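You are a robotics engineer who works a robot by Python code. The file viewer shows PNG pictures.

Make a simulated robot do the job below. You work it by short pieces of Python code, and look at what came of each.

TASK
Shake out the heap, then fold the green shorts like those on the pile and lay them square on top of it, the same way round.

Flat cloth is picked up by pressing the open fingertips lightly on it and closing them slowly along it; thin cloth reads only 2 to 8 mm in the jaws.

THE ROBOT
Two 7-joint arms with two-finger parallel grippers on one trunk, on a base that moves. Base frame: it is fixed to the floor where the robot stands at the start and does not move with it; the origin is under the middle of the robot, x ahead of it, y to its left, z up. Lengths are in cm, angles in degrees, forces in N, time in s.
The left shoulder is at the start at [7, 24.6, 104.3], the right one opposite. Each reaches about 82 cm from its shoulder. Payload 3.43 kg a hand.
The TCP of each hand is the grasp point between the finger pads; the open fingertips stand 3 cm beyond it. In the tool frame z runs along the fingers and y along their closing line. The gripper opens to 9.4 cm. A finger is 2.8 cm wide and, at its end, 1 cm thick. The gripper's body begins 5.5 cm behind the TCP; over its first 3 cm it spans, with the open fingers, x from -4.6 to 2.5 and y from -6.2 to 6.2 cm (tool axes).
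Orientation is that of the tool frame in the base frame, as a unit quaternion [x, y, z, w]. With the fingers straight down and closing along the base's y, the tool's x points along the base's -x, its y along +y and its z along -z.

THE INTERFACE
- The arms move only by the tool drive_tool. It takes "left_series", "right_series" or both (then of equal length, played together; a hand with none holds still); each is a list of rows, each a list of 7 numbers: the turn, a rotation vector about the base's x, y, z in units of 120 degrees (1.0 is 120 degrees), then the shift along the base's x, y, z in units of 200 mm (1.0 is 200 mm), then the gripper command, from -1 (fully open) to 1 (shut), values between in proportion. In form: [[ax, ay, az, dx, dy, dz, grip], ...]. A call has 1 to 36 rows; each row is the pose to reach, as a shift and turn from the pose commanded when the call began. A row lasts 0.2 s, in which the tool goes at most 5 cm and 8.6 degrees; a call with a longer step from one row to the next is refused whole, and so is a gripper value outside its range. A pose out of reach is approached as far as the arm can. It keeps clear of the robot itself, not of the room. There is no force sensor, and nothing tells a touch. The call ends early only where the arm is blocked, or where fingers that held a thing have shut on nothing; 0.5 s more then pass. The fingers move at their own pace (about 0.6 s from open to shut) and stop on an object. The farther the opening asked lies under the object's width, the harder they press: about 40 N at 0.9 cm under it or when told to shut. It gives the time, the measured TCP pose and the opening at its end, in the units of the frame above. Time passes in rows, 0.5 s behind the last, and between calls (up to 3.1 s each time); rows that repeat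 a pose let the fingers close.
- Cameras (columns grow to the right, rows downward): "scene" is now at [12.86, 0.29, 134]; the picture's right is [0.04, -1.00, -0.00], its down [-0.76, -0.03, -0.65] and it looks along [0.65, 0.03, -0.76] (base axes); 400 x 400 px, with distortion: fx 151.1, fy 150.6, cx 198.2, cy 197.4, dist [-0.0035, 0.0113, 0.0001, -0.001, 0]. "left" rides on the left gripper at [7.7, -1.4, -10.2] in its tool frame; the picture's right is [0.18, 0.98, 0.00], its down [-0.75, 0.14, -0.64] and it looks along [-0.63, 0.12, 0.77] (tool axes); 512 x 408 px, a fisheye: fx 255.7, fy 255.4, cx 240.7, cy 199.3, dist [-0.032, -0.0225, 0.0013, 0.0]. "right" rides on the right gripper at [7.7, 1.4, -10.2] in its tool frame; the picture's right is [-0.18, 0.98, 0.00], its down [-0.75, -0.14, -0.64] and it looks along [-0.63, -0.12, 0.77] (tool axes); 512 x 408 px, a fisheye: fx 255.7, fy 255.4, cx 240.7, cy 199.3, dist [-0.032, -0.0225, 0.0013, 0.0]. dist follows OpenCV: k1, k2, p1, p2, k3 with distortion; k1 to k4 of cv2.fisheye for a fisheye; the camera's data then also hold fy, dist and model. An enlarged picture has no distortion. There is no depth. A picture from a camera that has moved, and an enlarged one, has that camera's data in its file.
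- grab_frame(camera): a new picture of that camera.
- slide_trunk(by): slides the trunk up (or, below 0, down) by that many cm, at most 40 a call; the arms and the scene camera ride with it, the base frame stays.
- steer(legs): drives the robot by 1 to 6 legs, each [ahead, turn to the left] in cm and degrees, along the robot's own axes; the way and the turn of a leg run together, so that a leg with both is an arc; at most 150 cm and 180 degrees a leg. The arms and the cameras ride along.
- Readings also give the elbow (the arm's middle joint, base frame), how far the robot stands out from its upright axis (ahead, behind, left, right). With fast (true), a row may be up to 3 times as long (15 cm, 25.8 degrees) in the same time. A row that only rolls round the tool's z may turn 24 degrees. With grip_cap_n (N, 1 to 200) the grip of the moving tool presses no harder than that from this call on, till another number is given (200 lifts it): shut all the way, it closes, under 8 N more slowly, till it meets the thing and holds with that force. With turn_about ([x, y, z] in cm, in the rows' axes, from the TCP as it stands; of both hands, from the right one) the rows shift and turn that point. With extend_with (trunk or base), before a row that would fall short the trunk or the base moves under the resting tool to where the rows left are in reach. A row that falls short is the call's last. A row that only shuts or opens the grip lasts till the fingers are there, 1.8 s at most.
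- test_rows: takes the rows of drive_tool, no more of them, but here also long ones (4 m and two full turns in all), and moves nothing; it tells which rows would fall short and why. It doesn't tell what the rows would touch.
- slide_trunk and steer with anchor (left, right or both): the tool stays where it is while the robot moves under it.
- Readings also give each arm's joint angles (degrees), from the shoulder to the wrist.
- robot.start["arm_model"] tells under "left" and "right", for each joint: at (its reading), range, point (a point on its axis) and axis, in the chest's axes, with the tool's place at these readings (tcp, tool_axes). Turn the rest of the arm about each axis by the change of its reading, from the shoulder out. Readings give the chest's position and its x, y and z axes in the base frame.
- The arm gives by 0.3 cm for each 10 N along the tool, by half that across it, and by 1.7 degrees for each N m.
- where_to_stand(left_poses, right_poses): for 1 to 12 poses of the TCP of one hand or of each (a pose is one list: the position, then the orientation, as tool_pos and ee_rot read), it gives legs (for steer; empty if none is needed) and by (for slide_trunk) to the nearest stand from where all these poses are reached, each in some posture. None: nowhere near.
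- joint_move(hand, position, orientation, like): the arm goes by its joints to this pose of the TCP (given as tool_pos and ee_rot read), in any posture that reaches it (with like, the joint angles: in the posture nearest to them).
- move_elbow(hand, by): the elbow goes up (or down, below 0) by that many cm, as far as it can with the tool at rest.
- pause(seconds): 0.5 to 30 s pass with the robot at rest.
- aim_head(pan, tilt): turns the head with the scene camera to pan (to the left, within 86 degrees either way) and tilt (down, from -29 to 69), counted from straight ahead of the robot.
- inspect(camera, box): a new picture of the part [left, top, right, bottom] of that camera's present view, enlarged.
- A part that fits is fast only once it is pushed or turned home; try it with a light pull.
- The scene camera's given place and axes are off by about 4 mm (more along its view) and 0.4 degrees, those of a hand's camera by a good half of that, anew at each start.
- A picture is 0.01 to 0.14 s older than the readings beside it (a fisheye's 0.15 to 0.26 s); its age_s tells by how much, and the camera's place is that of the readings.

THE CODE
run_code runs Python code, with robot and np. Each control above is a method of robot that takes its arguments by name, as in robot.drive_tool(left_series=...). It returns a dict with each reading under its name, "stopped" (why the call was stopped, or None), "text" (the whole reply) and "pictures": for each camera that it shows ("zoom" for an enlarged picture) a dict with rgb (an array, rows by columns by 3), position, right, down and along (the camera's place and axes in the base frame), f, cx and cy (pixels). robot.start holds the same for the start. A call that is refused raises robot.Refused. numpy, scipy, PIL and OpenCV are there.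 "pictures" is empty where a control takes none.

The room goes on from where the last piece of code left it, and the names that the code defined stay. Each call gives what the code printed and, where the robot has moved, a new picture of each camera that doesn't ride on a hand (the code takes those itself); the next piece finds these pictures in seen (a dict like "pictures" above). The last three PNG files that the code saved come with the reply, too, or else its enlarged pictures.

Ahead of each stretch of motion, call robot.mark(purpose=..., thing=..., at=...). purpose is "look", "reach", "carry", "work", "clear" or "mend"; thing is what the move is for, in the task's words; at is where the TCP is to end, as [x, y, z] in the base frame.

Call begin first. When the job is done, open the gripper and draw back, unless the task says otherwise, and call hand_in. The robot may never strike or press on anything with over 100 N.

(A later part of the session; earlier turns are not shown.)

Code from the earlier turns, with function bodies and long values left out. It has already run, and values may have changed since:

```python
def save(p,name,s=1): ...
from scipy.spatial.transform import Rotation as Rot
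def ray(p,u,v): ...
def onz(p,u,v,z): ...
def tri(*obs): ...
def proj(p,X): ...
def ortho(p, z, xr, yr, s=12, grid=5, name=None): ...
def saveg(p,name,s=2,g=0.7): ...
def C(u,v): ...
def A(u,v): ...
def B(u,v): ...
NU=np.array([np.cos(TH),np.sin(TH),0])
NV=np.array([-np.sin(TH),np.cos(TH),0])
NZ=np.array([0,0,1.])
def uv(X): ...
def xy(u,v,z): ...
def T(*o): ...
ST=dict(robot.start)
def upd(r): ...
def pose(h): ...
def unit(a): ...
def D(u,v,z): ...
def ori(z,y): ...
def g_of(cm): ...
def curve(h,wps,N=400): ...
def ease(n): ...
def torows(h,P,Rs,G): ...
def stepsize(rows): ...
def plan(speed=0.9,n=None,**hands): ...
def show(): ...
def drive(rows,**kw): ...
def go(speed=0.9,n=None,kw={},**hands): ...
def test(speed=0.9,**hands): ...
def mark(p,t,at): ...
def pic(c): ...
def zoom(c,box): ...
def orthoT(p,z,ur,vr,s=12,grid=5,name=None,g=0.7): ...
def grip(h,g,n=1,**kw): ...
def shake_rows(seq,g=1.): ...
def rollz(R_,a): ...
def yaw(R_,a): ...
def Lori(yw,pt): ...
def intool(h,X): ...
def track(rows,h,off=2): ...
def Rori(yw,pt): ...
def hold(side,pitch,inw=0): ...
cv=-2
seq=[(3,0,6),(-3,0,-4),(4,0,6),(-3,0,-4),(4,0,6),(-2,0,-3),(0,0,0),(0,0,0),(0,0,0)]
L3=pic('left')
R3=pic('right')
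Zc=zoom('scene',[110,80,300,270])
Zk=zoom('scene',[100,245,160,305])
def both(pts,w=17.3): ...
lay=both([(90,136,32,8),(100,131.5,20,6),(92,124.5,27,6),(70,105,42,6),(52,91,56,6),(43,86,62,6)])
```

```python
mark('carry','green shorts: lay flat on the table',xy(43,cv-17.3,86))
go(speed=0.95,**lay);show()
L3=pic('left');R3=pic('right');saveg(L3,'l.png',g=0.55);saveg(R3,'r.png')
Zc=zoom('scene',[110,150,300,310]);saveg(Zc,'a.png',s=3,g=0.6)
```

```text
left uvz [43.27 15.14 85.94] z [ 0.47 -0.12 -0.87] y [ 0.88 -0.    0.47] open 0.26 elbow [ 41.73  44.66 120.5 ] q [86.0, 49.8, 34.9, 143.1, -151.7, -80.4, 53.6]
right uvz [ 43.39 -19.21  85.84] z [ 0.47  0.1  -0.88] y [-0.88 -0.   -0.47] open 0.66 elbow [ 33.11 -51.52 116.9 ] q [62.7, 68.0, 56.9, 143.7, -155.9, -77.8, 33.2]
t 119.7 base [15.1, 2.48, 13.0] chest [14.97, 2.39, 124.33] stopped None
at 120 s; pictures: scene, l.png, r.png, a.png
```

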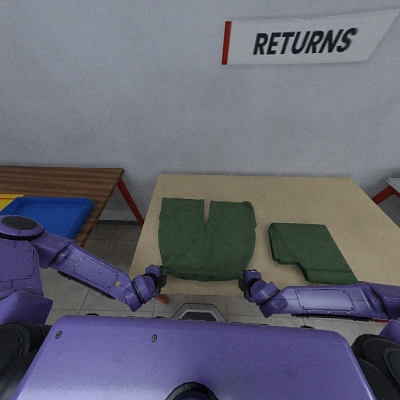

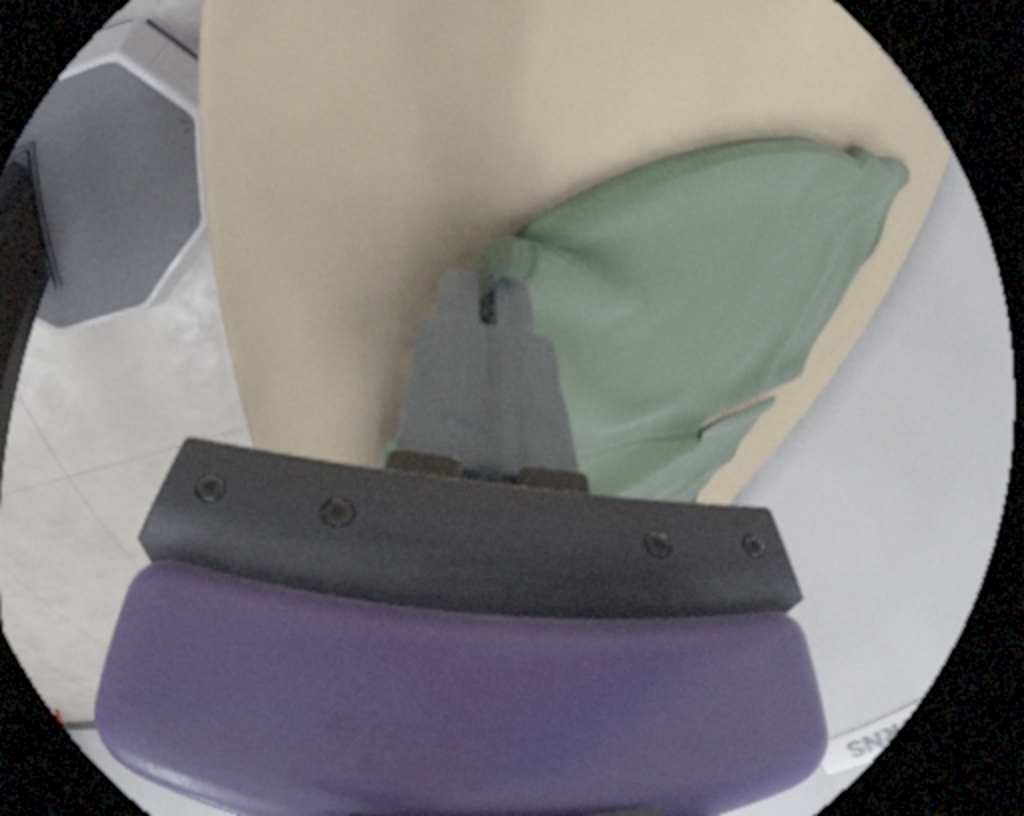

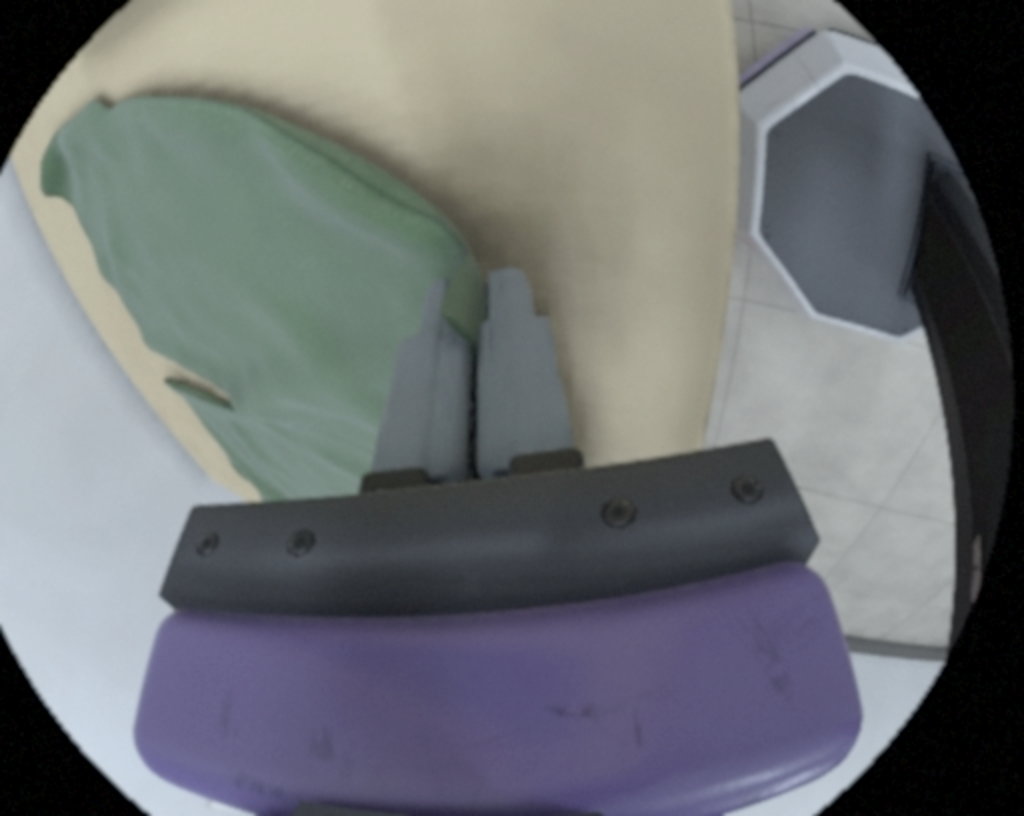

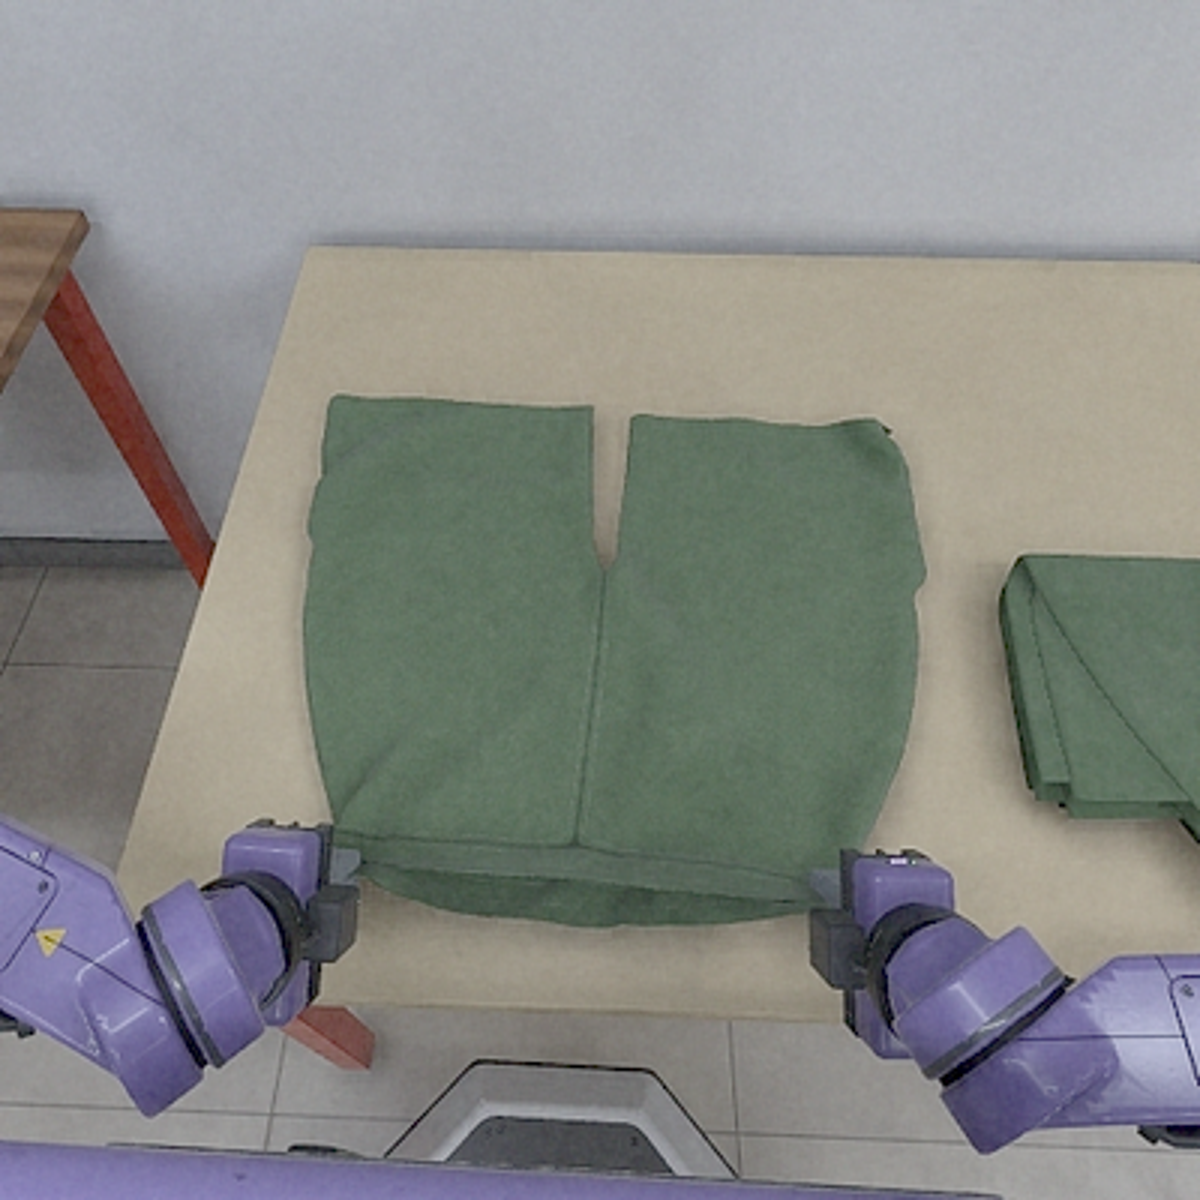

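```python
Zs=zoom('scene',[150,180,265,295])
orthoT(Zs,80.8,(35,100),(-38,32),s=16,name='o.png',g=0.55)
Z1=zoom('scene',[215,185,265,235]);saveg(Z1,'a.png',g=0.5)
Z2=zoom('right',[10,35,110,135]);saveg(Z2,'b.png',g=0.8)
Zk2=zoom('scene',[100,265,150,315])
```

```text
at 120 s; pictures: o.png, a.png, b.png
```

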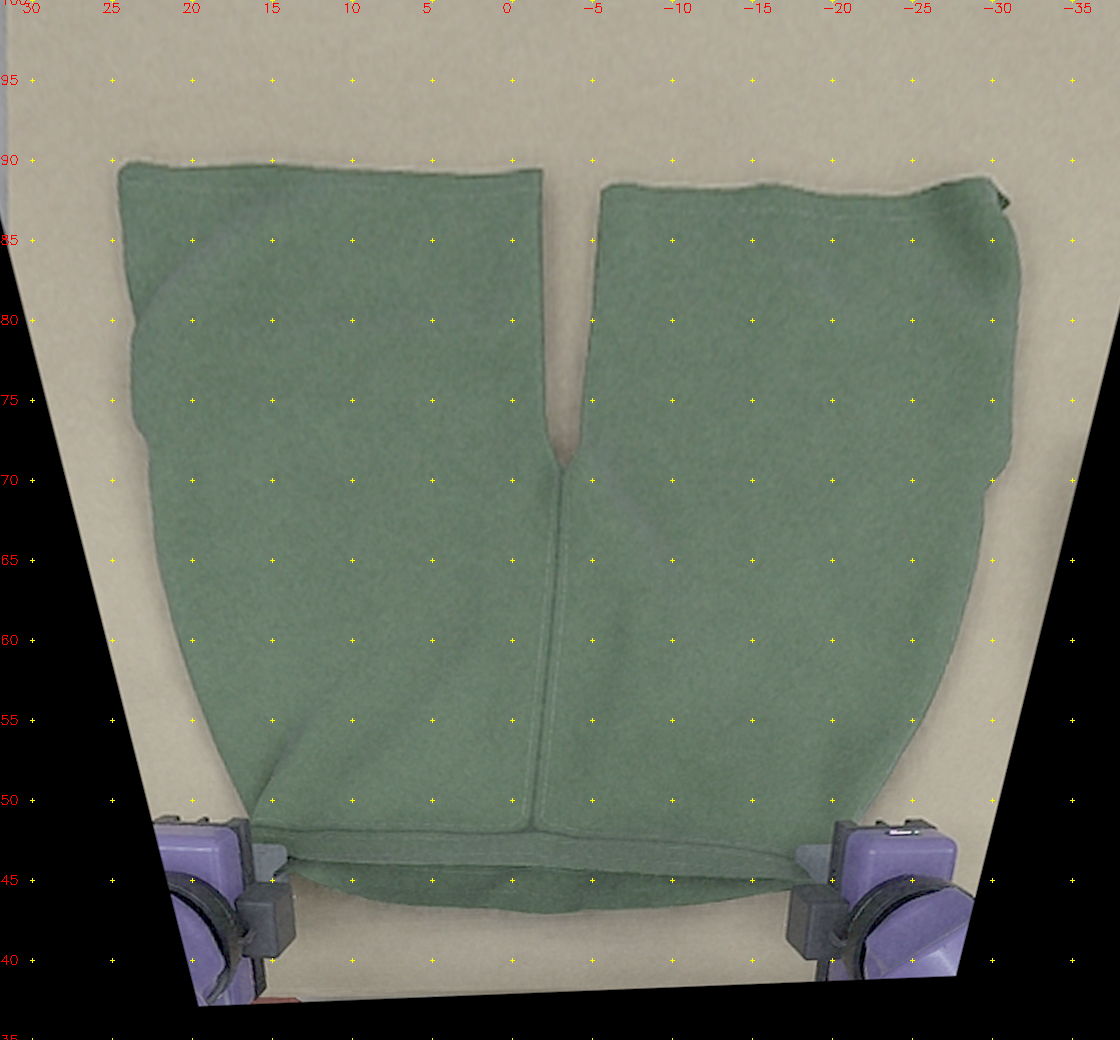

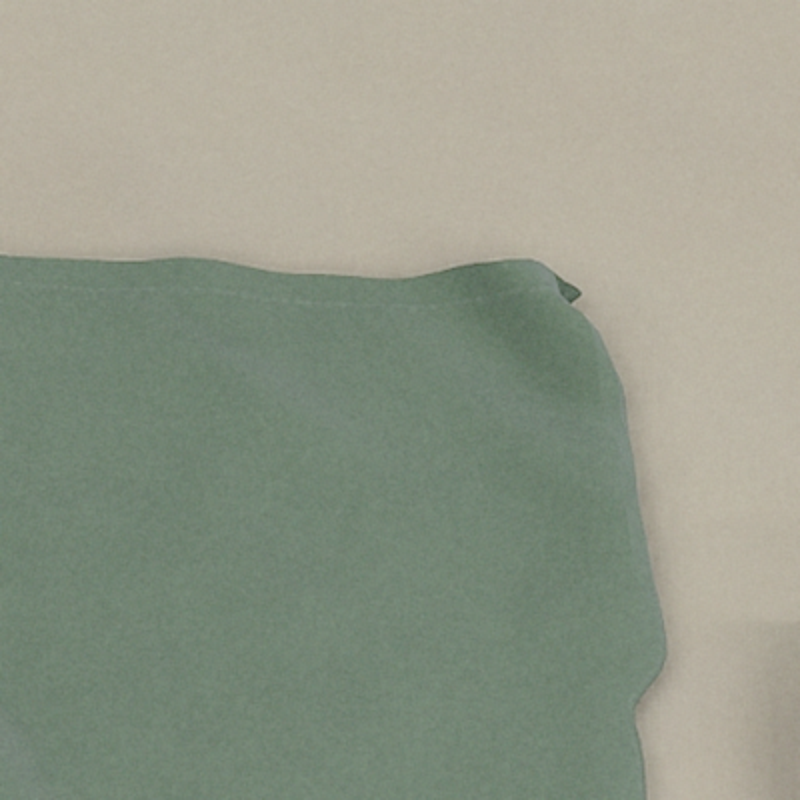

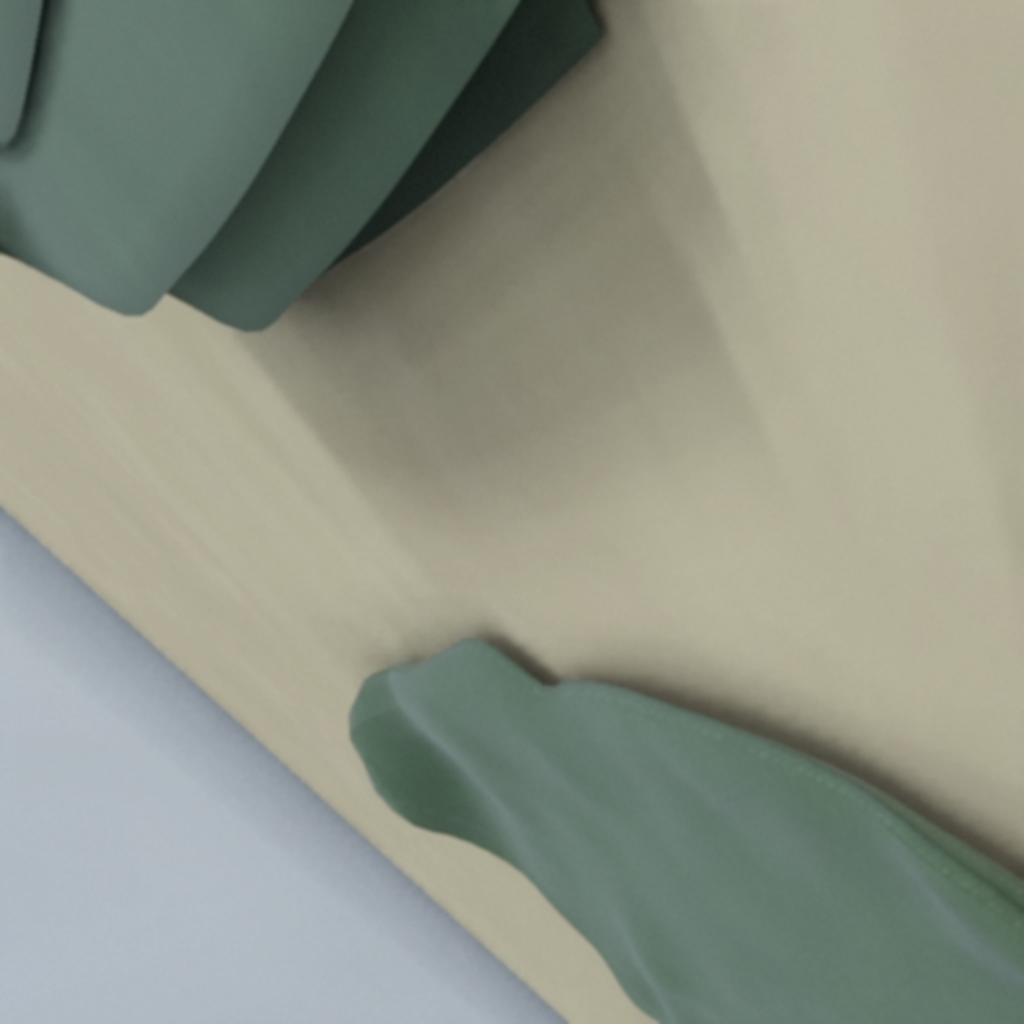

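```python
for zz in (79.5,80,80.5):
    print(zz,'scene',[uv(onz(Zc,a/3,b/3,zz))[:2] for a,b in ((400,1003),(800,1016))],'L',[uv(onz(L3,a/2,b/2,zz))[:2] for a,b in ((199,100),(211,250),(249,440))],'R',[uv(onz(R3,a/2,b/2,zz))[:2] for a,b in ((739,100),(730,280),(705,440))])
print('crotch',T((Zc,604/3,570/3),(L3,700/2,436/2),(R3,232/2,407/2)))
print('inner hem L',T((Zc,594/3,406/3),(L3,802/2,376/2),(R3,166/2,380/2)))
print('corner',uv(onz(Zk,380/2,382/2,80)))
def P7(p,R_): return list(map(float,np.r_[p,R_.as_quat()]))
def Lt(tilt,side=0,yw=0,flip=True):
    R_=ori([0,0,-1],-NV if flip else NV)
    return Rot.from_rotvec(NZ*np.radians(yw))*Rot.from_rotvec(-NU*np.radians(side))*Rot.from_rotvec(-NV*np.radians(tilt))*R_
print(uv(Lt(40,30).as_matrix().T))
Lp=[P7(xy(77,-30.5,83.3),Lt(40)),P7(xy(78,-3,107),Lt(50,10)),P7(xy(79,23,84),Lt(40,30))]
Rp=[P7(xy(34,-19.2,83),hold('right',60,6)),P7(xy(35,-1,100),rollz(hold('right',55,6),-90)),P7(xy(36,16.5,84),rollz(hold('right',60,6),-170))]
for idx in ([0,1,2],[0,1],[1,2]):
    print(idx,robot.where_to_stand(left_poses=[Lp[i] for i in idx],right_poses=[Rp[i] for i in idx])['text'])
```

```text
79.5 scene [array([38.17, 10.09]), array([ 38.51, -16.37])] L [array([37.16, 20.98]), array([37.21, 16.17]), array([37.22,  7.04])] R [array([ 37.78, -24.94]), array([ 37.76, -19.08]), array([ 37.61, -11.21])]
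80 scene [array([38.11, 10.02]), array([ 38.44, -16.27])] L [array([37.18, 21.08]), array([37.23, 16.45]), array([37.23,  7.65])] R [array([ 37.78, -25.05]), array([ 37.75, -19.39]), array([ 37.61, -11.81])]
80.5 scene [array([38.04,  9.95]), array([ 38.36, -16.16])] L [array([37.2 , 21.19]), array([37.25, 16.73]), array([37.25,  8.26])] R [array([ 37.77, -25.15]), array([ 37.74, -19.71]), array([ 37.61, -12.41])]
crotch (array([69.98, 11.94, 81.62]), array([70.88, -3.86, 81.62]), [0.9, 0.1, 0.86])
inner hem L (array([87.27, 17.88, 81.09]), array([89.06, -1.9 , 81.09]), [0.14, 0.27, 0.3])
corner [38.03 31.24 80.  ]
[[ 0.77  0.32  0.56]
 [-0.   -0.87  0.5 ]
 [ 0.64 -0.38 -0.66]]
[0, 1, 2] legs: None
by: None
[0, 1] legs: [[0.0, 45.0], [-10.61, 0.0], [0.0, -75.0]]
by: -30.0
[1, 2] legs: [[0.0, -71.6], [-23.72, 0.0], [0.0, 41.6]]
by: -20.0
at 120 s; pictures: scene
```

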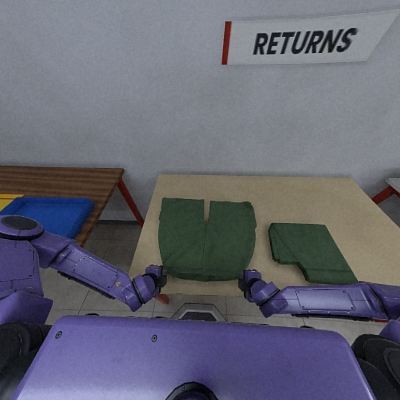

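```python
mark('carry','green shorts: draw smooth to the table edge',xy(34.5,-19.2,84))
upd(robot.steer(legs=[[-9,0]]));show()
pl,Rl=pose('left');pr,Rr=pose('right')
mv=dict(left=[(xy(35,15.3,83.8),Rl,1)],right=[(xy(35,-19.3,83.8),Rr,1)]);test(**mv)
go(n=3,**mv);show()
L3=pic('left');R3=pic('right');saveg(L3,'l.png',g=0.55);saveg(R3,'r.png')
Zs=zoom('scene',[145,180,270,305]);orthoT(Zs,80.8,(28,90),(-38,32),s=16,name='o.png',g=0.55);
```

```text
left uvz [34.47 15.17 85.97] z [ 0.47 -0.11 -0.88] y [ 0.88 -0.    0.47] open 0.26 elbow [ 32.83  44.74 120.6 ] q [86.3, 49.8, 35.1, 143.1, -151.0, -80.2, 53.4]
right uvz [ 34.59 -19.18  85.81] z [ 0.47  0.1  -0.88] y [-0.88 -0.   -0.47] open 0.66 elbow [ 24.3  -51.46 116.9 ] q [62.7, 68.1, 56.9, 143.7, -155.8, -77.8, 33.1]
t 121.5 base [6.34, 0.65, 13.1] chest [6.41, 0.42, 124.33] stopped None
every row is in reach
left uvz [34.88 15.16 83.99] z [ 0.47 -0.12 -0.88] y [ 0.88 -0.    0.47] open 0.26 elbow [ 33.38  44.   119.7 ] q [84.0, 47.8, 34.9, 139.1, -154.0, -77.6, 54.1]
right uvz [ 34.95 -19.18  83.91] z [ 0.47  0.11 -0.88] y [-0.88 -0.   -0.47] open 0.66 elbow [ 25.04 -50.91 116.1 ] q [61.6, 65.6, 56.2, 139.8, -158.3, -75.6, 34.3]
t 122.6 base [6.33, 0.65, 13.1] chest [6.24, 0.39, 124.33] stopped None
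at 123 s; pictures: scene, l.png, r.png, o.png
```

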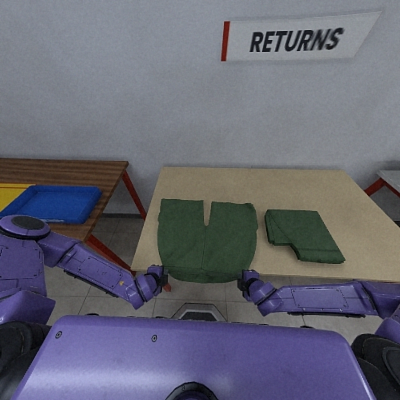

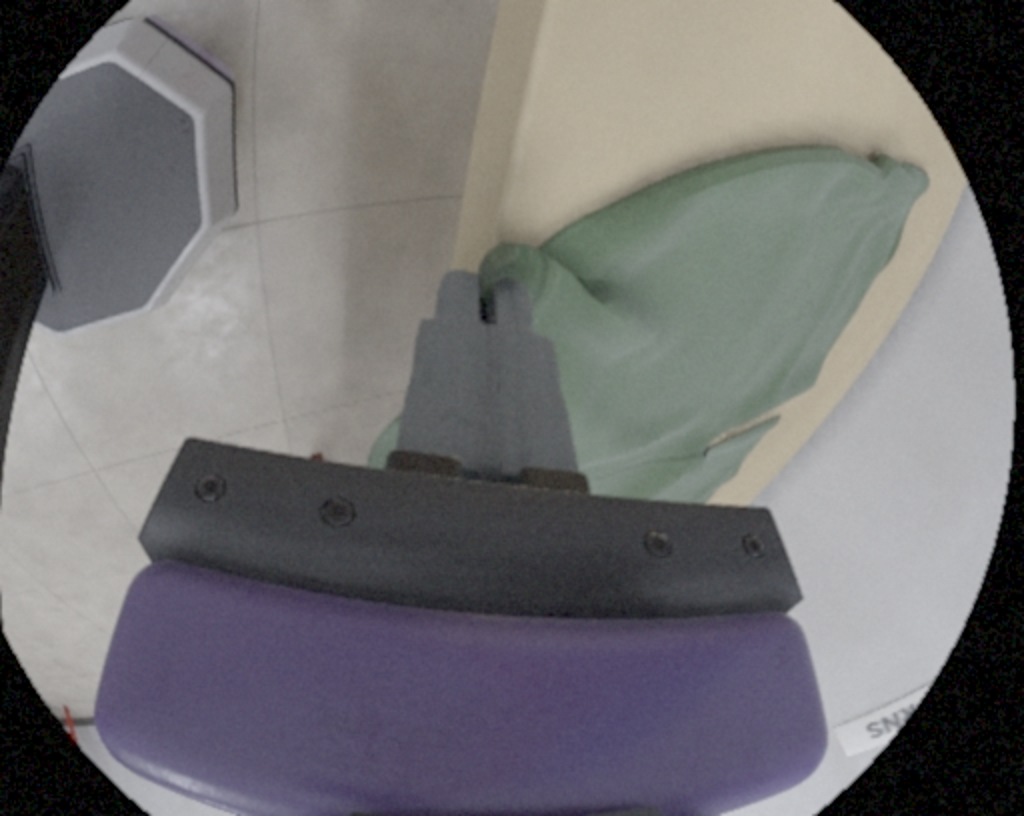

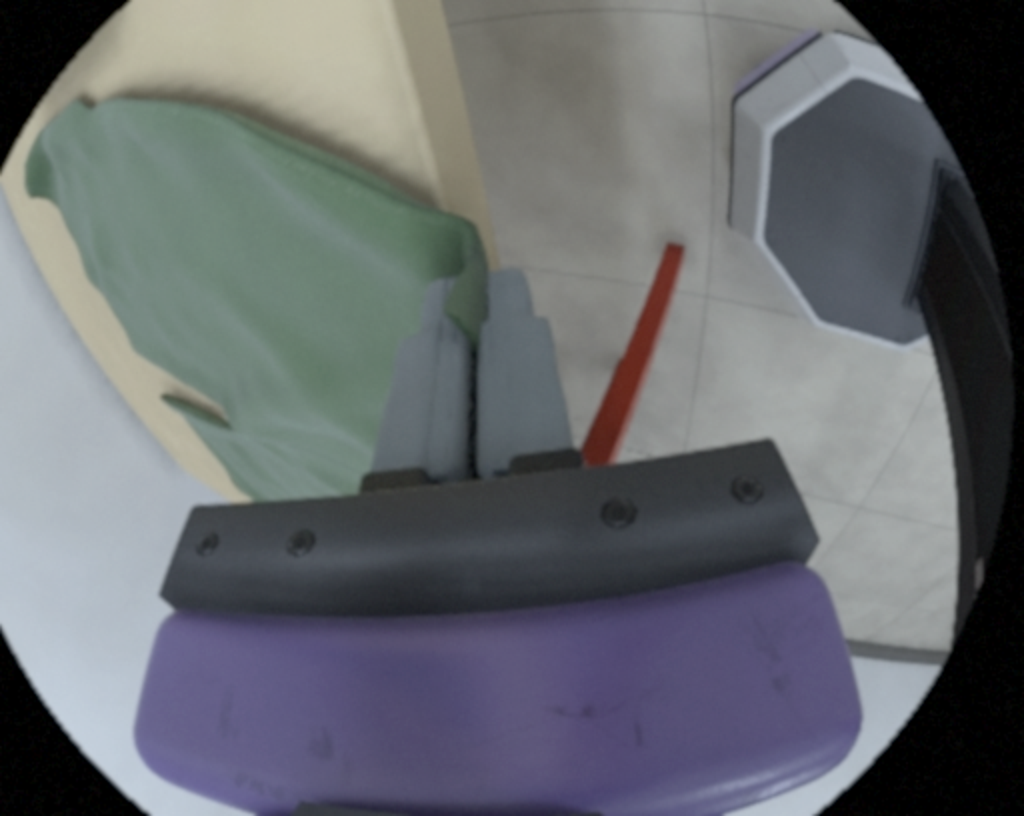

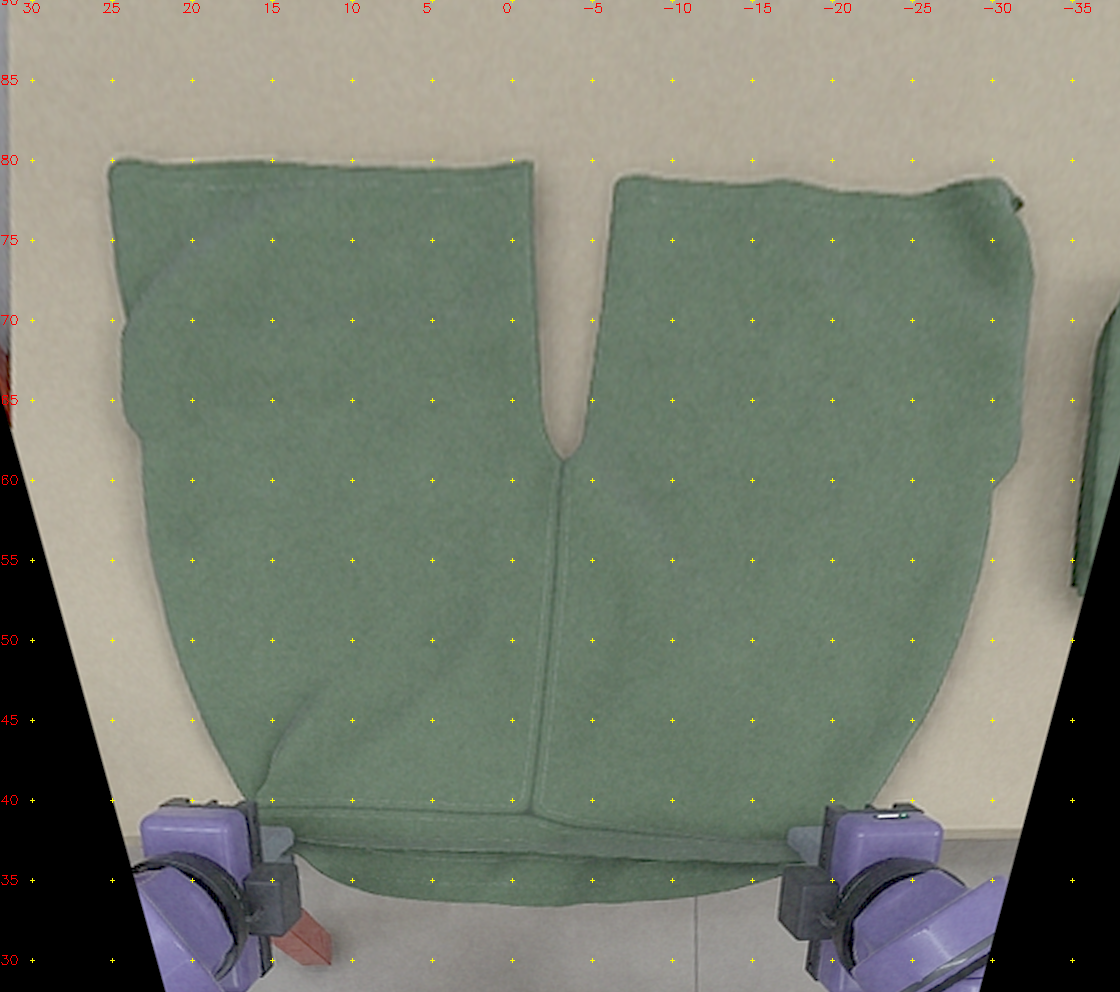

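```python
pl,Rl=pose('left');pr,Rr=pose('right')
go(n=2,left=[(xy(33.7,15.4,83.4),Rl,1)],right=[(xy(33.8,-19.3,83.4),Rr,1)])
mark('clear','green shorts: left waist corner',xy(33.7,15.4,83.4))
grip('left',g_of(4),2)
pl,Rl=pose('left')
mark('reach','green shorts: right hem corner',xy(58,16,102))
mv=dict(left=[(xy(32.8,17,87.5),Rl,g_of(4)),(xy(42,20,96),Lt(20,8,45),g_of(5)),(xy(60,18,102),Lt(30,0,15),g_of(6))]);test(**mv)
go(**mv);show()
Zs=zoom('scene',[145,180,270,305]);orthoT(Zs,80.8,(28,90),(-38,32),s=16,name='o.png',g=0.55);
L3=pic('left');saveg(L3,'l.png',g=0.55)
```

```text
left hand would fall short: row 2, 3, 4, 5, 6, 7, 8, 9, 10, 11 (row 2: joint 4 at its end (1 is at the shoulder); short by 2.2 cm and 0.0 degrees; another posture of the arm reaches the last pose; with extend_with the robot looks for a place from which the rows are in reach)
left uvz [33.19 16.32 85.46] z [ 0.47 -0.11 -0.88] y [ 0.88 -0.    0.47] open 3.97 elbow [ 31.89  45.57 120.5 ] q [86.1, 51.9, 31.6, 143.8, -155.6, -79.6, 53.9]
right uvz [ 33.8  -19.43  83.34] z [ 0.47  0.1  -0.88] y [-0.88 -0.   -0.47] open 0.66 elbow [ 24.71 -51.04 115.9 ] q [60.2, 65.9, 55.0, 140.0, -160.9, -76.1, 35.7]
t 125.7 base [6.34, 0.65, 13.1] chest [6.32, 0.39, 124.33] stopped None
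at 127 s; pictures: scene, o.png, l.png
```

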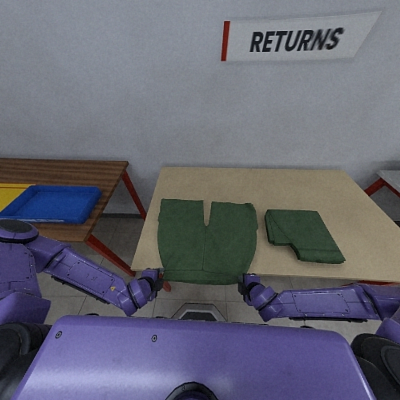

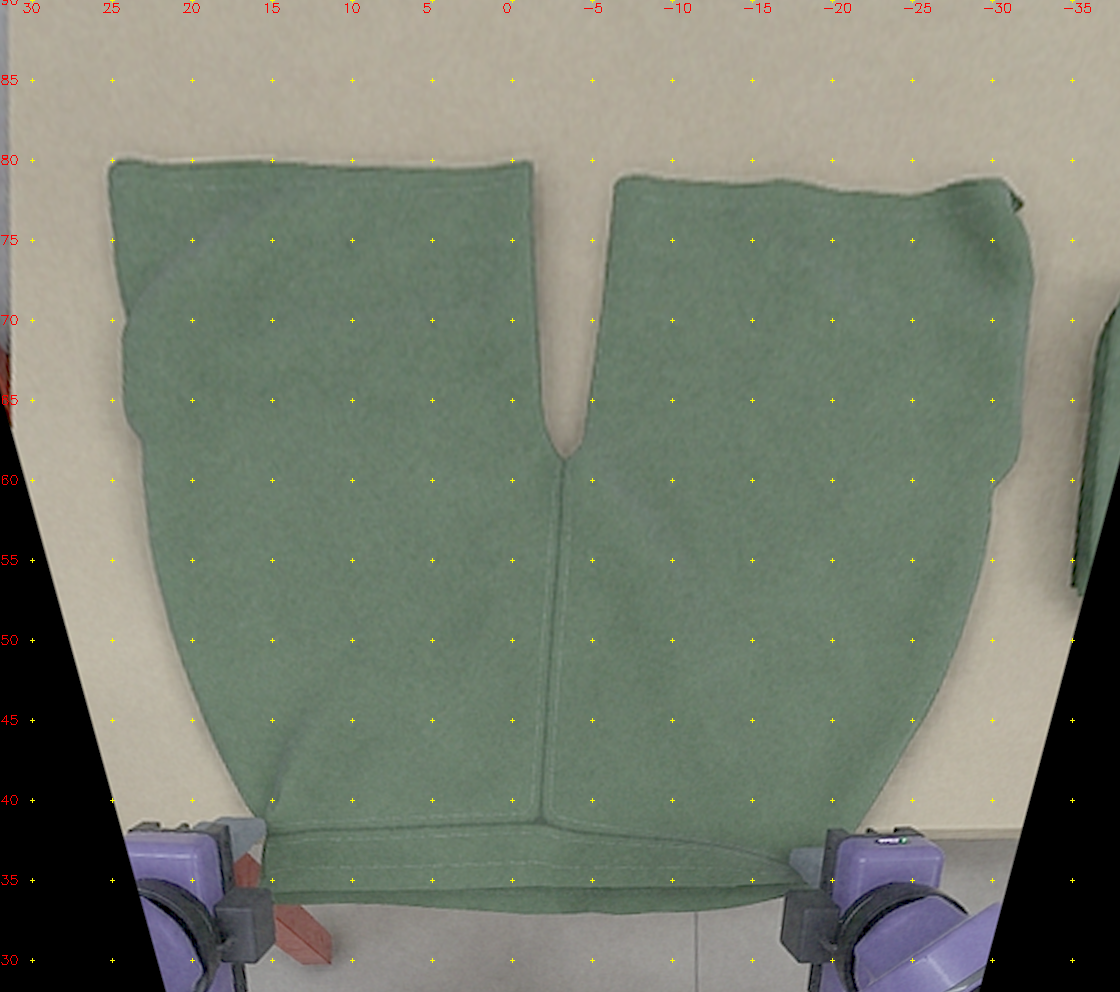

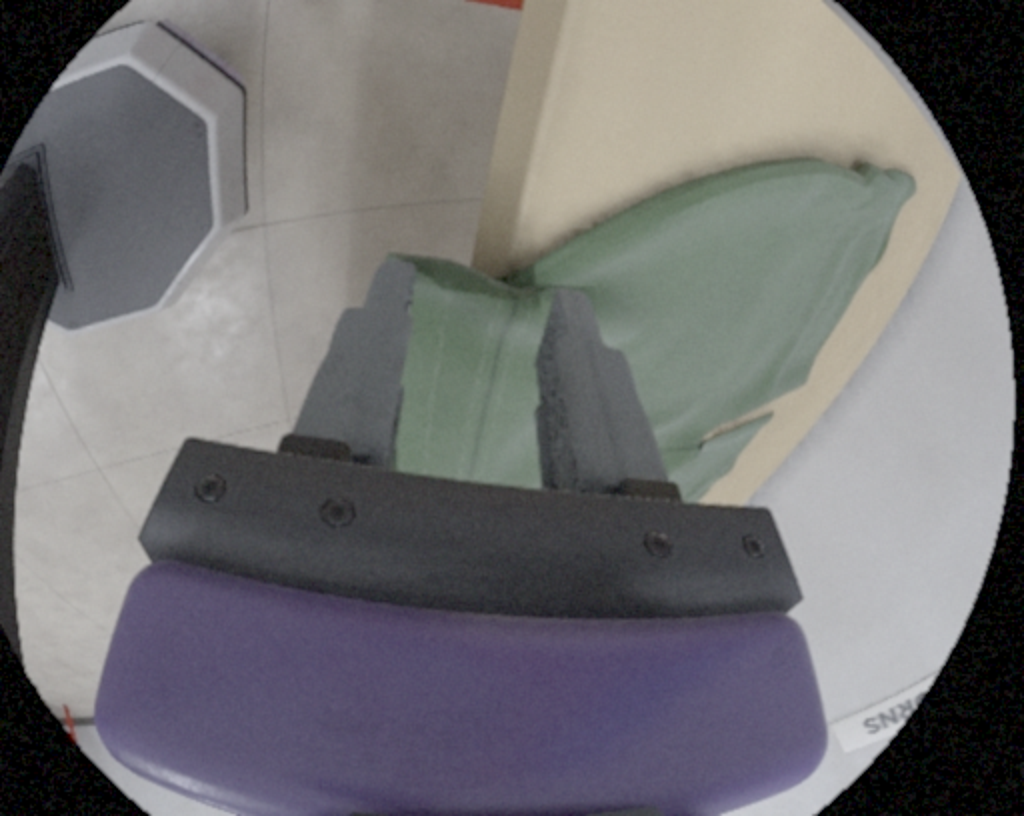

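```python
def sgo(speed=0.9,n=None,**hands):
    rows=plan(speed,n,**hands);t=robot.test_rows(**rows)['text']
    if 'every row is in reach' not in t: print('NOT RUN:',t[:900]);return None
    return drive(rows)
mv=dict(left=[(xy(37,19,88),hold('left',70,6),g_of(4)),(xy(46,20,94),Lt(15,5,55),g_of(5)),(xy(62,18,102),Lt(30,0,25),g_of(6))])
sgo(**mv);show()
Zs=zoom('scene',[145,180,270,305]);orthoT(Zs,80.8,(28,90),(-38,32),s=16,name='o.png',g=0.55);
L3=pic('left');saveg(L3,'l.png',g=0.55)
```

```text
NOT RUN: left hand would fall short: row 1 (row 1: joint 4 at its end (1 is at the shoulder); short by 1.0 cm and 1.0 degrees; another posture of the arm reaches the last pose; with extend_with the robot looks for a place from which the rows are in reach)
left uvz [33.19 16.32 85.46] z [ 0.47 -0.11 -0.88] y [ 0.88 -0.    0.47] open 3.97 elbow [ 31.89  45.57 120.5 ] q [86.1, 51.9, 31.6, 143.8, -155.6, -79.6, 53.9]
right uvz [ 33.8  -19.43  83.34] z [ 0.47  0.1  -0.88] y [-0.88 -0.   -0.47] open 0.66 elbow [ 24.71 -51.04 115.9 ] q [60.2, 65.9, 55.0, 140.0, -160.9, -76.1, 35.7]
t 125.7 base [6.34, 0.65, 13.1] chest [6.32, 0.39, 124.33] stopped None
at 127 s; pictures: scene, o.png, l.png
```

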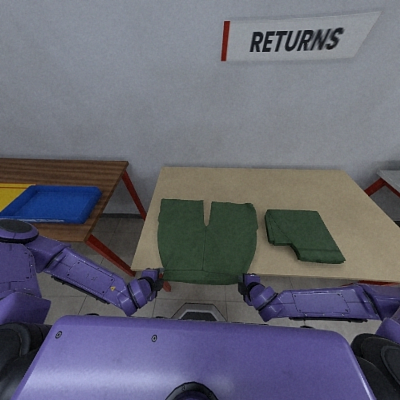

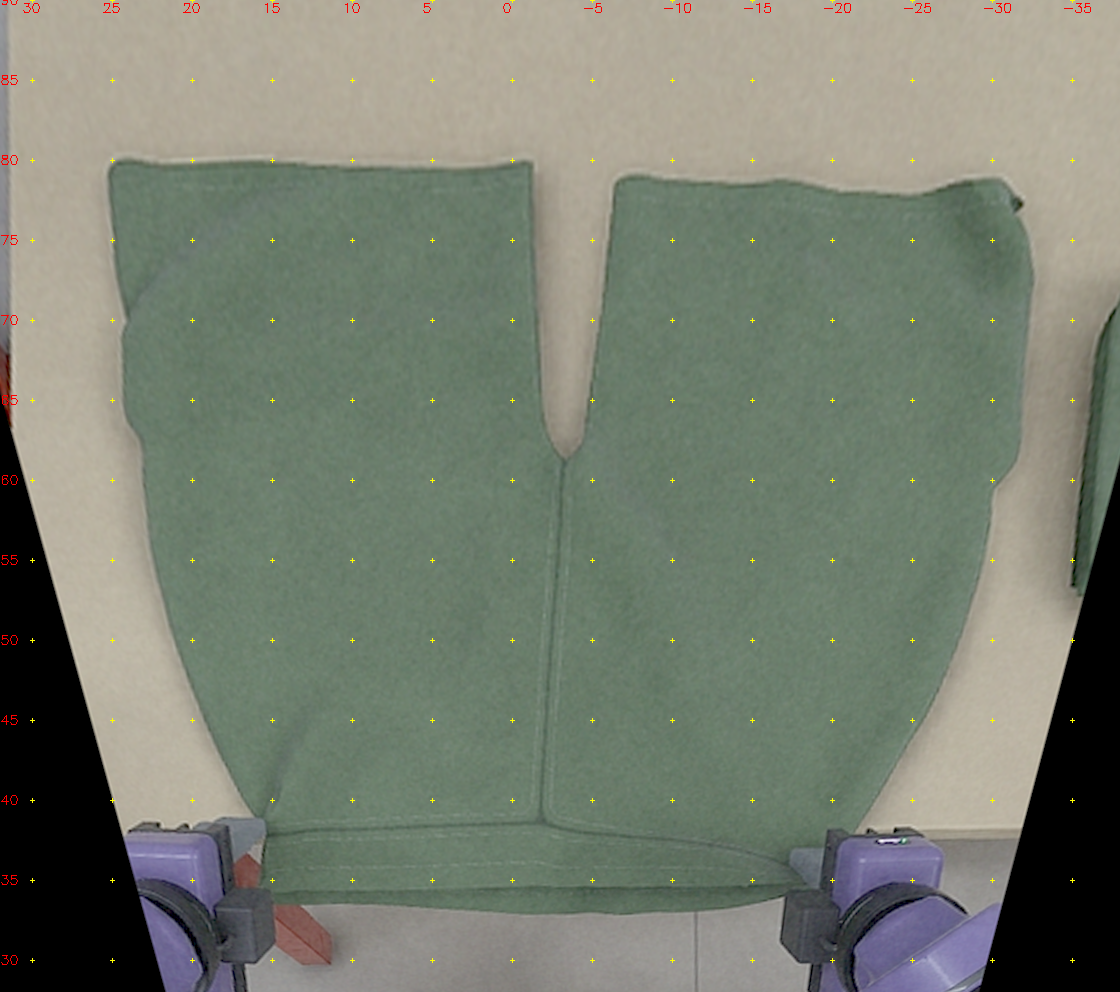

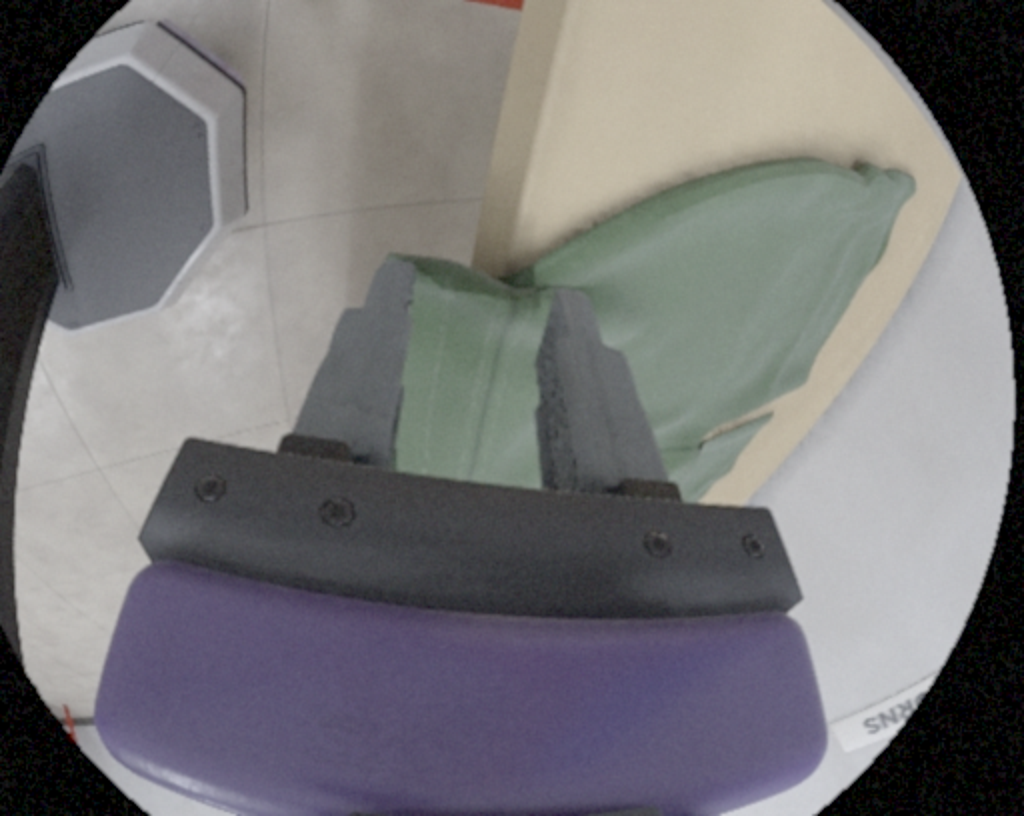

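```python
mv=dict(left=[(xy(35.5,18,86),hold('left',76,6),g_of(4)),(xy(45,20,93),Lt(10,5,65),g_of(5)),(xy(62,18,102),Lt(30,0,25),g_of(6))])
if sgo(**mv):
    show()
    Zs=zoom('scene',[145,180,270,305]);orthoT(Zs,80.8,(28,90),(-38,32),s=16,name='o.png',g=0.55);
    L3=pic('left');saveg(L3,'l.png',g=0.55)
```

```text
left uvz [ 62.01  17.9  102.06] z [ 0.45  0.22 -0.87] y [ 0.42 -0.91 -0.  ] open 6.06 elbow [ 36.19  35.16 137.9 ] q [125.4, 26.8, 38.3, 107.4, -84.2, -63.7, -58.0]
right uvz [ 33.78 -19.44  83.35] z [ 0.47  0.1  -0.88] y [-0.88 -0.   -0.47] open 0.66 elbow [ 24.71 -51.04 115.9 ] q [60.2, 65.9, 55.0, 139.9, -160.9, -76.0, 35.8]
t 129.9 base [6.34, 0.65, 13.1] chest [6.28, 0.38, 124.35] stopped None
at 130 s; pictures: scene, o.png, l.png
```

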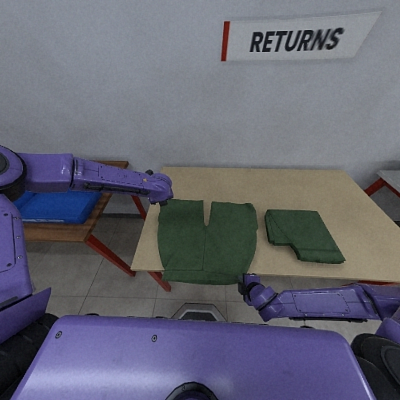

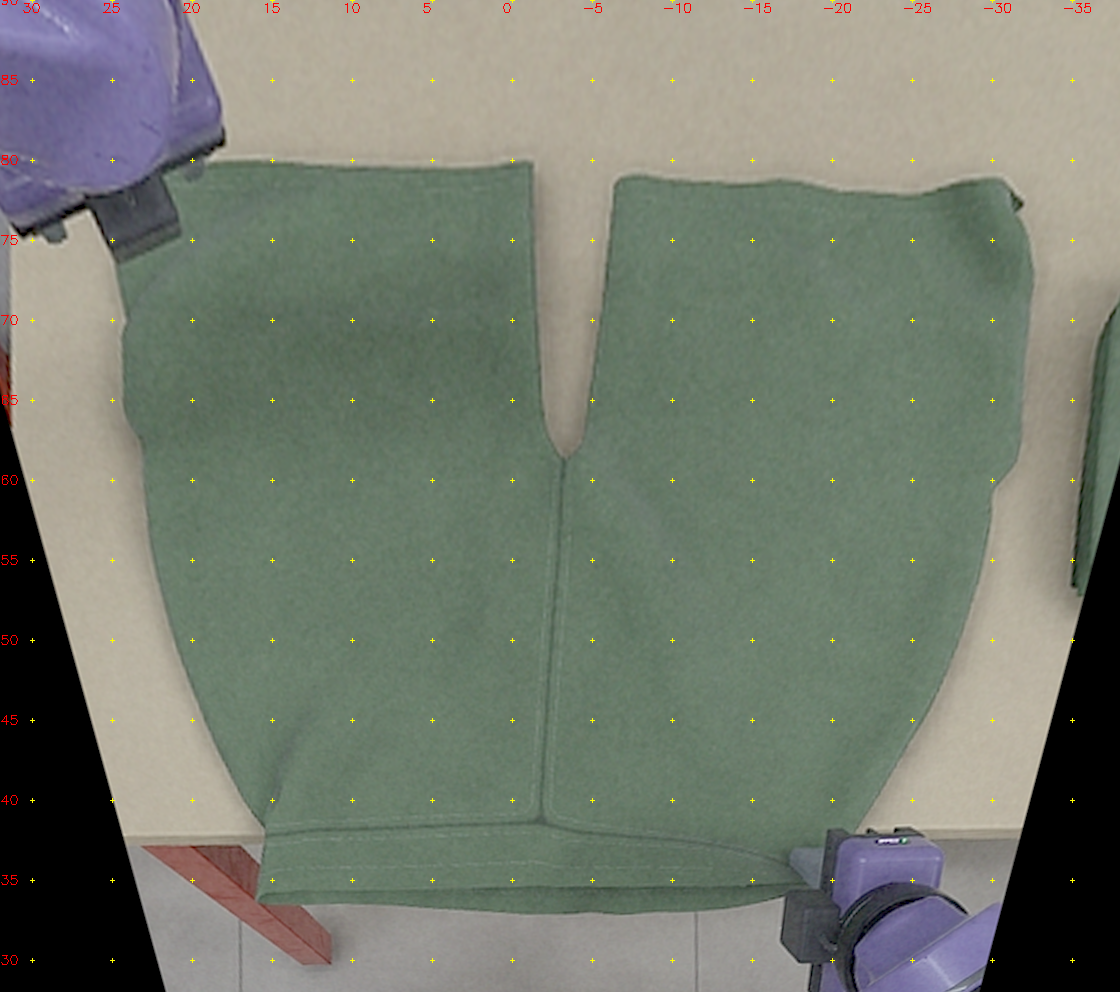

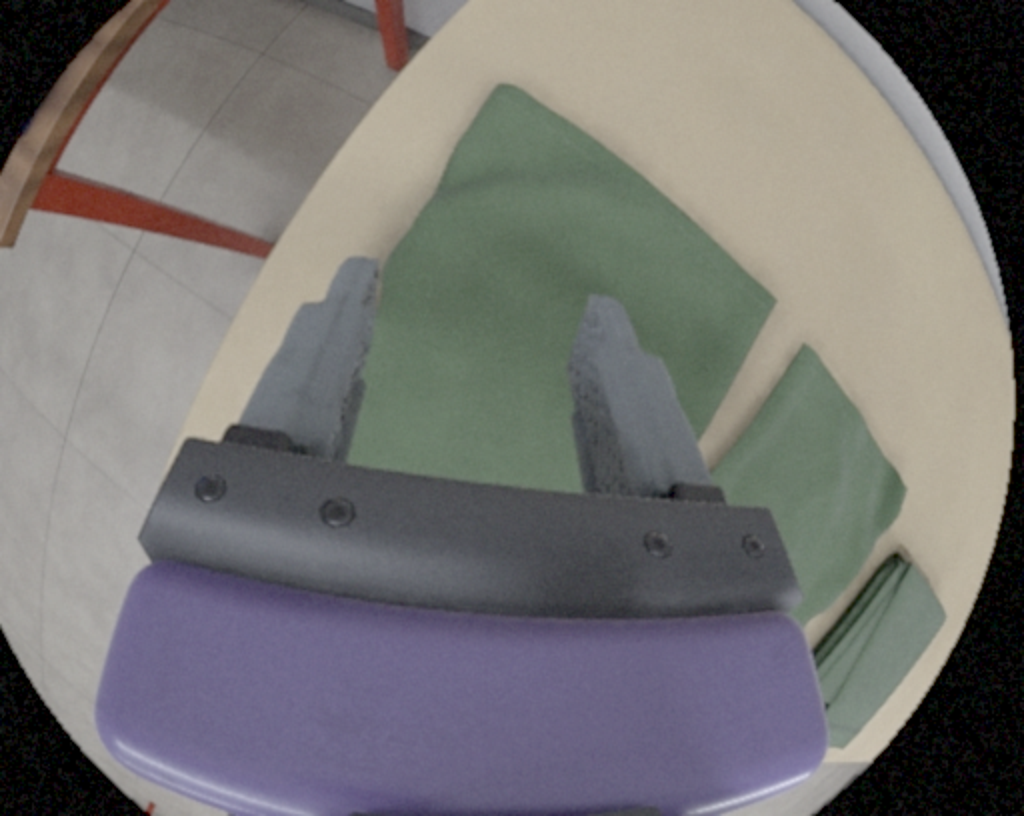

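```python
Zflat=Zs;Lflat=L3
mark('reach','green shorts: right hem corner',xy(72,-30,92))
r=upd(robot.steer(legs=[[-3,-42]],anchor='right'));print(r['text'][:300]);show()
```

```text
clock: 136.3
left_tool_pos: [61.65, -7.89, 102.0]
left_ee_rot: [0.965, -0.021, 0.26, 0.005]
left_opening: 6.06
left_joint angles: [125.3, 27.3, 38.4, 107.7, -84.6, -63.6, -58.3]
left_elbow: [46.6, 19.4, 137.8]
right_tool_pos: [37.66, -10.37, 83.32]
right_ee_rot: [0.775, -0.581, 0.109, -0.223]
right_
left uvz [ 58.37 -21.35 102.  ] z [ 0.48 -0.13 -0.86] y [-0.26 -0.96 -0.  ] open 6.06 elbow [ 49.74   8.59 137.8 ] q [125.3, 27.3, 38.4, 107.7, -84.6, -63.6, -58.3]
right uvz [ 34.43 -18.46  83.32] z [ 0.47  0.12 -0.88] y [-0.88 -0.03 -0.47] open 0.66 elbow [  8.75 -45.88 114.5 ] q [72.5, 19.5, 62.8, 110.3, -131.2, -58.0, -2.0]
t 136.3 base [3.13, 1.06, -26.9] chest [3.39, 0.76, 124.29] stopped None
at 136 s; pictures: scene
```

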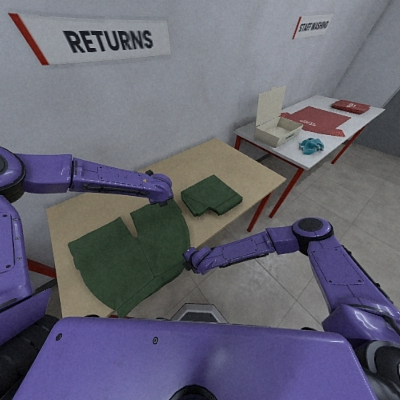

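```python
for tl,yw in ((40,0),(45,-8),(35,-10)):
    print(tl,yw);test(left=[(xy(72,-29,91),Lt(tl,0,yw),g_of(6)),(xy(74.5,-30.5,83.3),Lt(tl,0,yw),g_of(6))])
def shoulder(h):
    c=np.array(ST['chest position']);A_=np.array(ST['chest axes']);return c+A_[0]*6.98+A_[1]*(24.63 if h=='left' else -24.63)
def wrist(p,R_): return p-19*R_.as_matrix()[:,2]
print(uv(shoulder('left')),uv(wrist(xy(74.5,-30.5,83.3),Lt(40,0,-5))),uv(shoulder('right')),uv(wrist(*pose('right'))))
```

```text
40 0
left hand would fall short: row 8, 9 (row 8: the arm is stretched; short by 1.0 cm and 0.0 degrees; the last pose is in reach with the trunk moved by -5.0 cm; with extend_with the robot looks for a place from which the rows are in reach)
45 -8
every row is in reach
35 -10
left hand would fall short: row 9 (row 9: the arm is stretched; short by 1.3 cm and 0.0 degrees; the last pose is in reach with the trunk moved by -5.0 cm; with extend_with the robot looks for a place from which the rows are in reach)
[ 24.61  14.44 124.28] [ 62.33 -29.44  97.85] [ -6.94 -23.4  124.29] [ 25.57 -20.71  99.98]
at 136 s; pictures: scene
```

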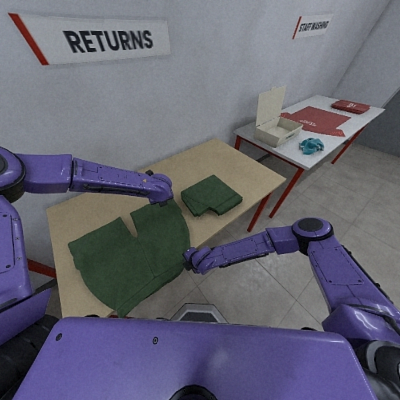

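```python
r=upd(robot.slide_trunk(by=-9,anchor='right'))
R_H=Lt(36,0,-5)
if sgo(left=[(xy(72,-29.5,91),R_H,g_of(6))]):
    show()
    L3=pic('left');saveg(L3,'l.png',g=0.55)
    q=proj(L3,xy(76,-30,81))[0];Za=zoom('left',[q[0]-80,max(0,q[1]-80),q[0]+80,q[1]+80]);saveg(Za,'a.png',g=0.55)
    S=pic('scene');q=proj(S,xy(74,-30,84))[0];Zc=zoom('scene',[q[0]-34,q[1]-34,q[0]+34,q[1]+34]);saveg(Zc,'b.png',g=0.55)
```

```text
left uvz [ 72.09 -29.58  90.87] z [ 0.59 -0.05 -0.81] y [-0.09 -1.   -0.  ] open 6.06 elbow [ 48.99  -0.57 120.4 ] q [104.4, 12.1, 42.0, 59.9, -75.8, -63.2, -73.7]
right uvz [ 34.46 -18.47  83.32] z [ 0.47  0.12 -0.88] y [-0.88 -0.03 -0.47] open 0.66 elbow [  8.67 -47.6  110.9 ] q [83.2, 22.5, 67.9, 121.1, -117.2, -65.1, -1.3]
t 140.8 base [3.13, 1.06, -26.9] chest [3.4, 0.73, 115.36] stopped None
at 141 s; pictures: scene, l.png, a.png, b.png
```

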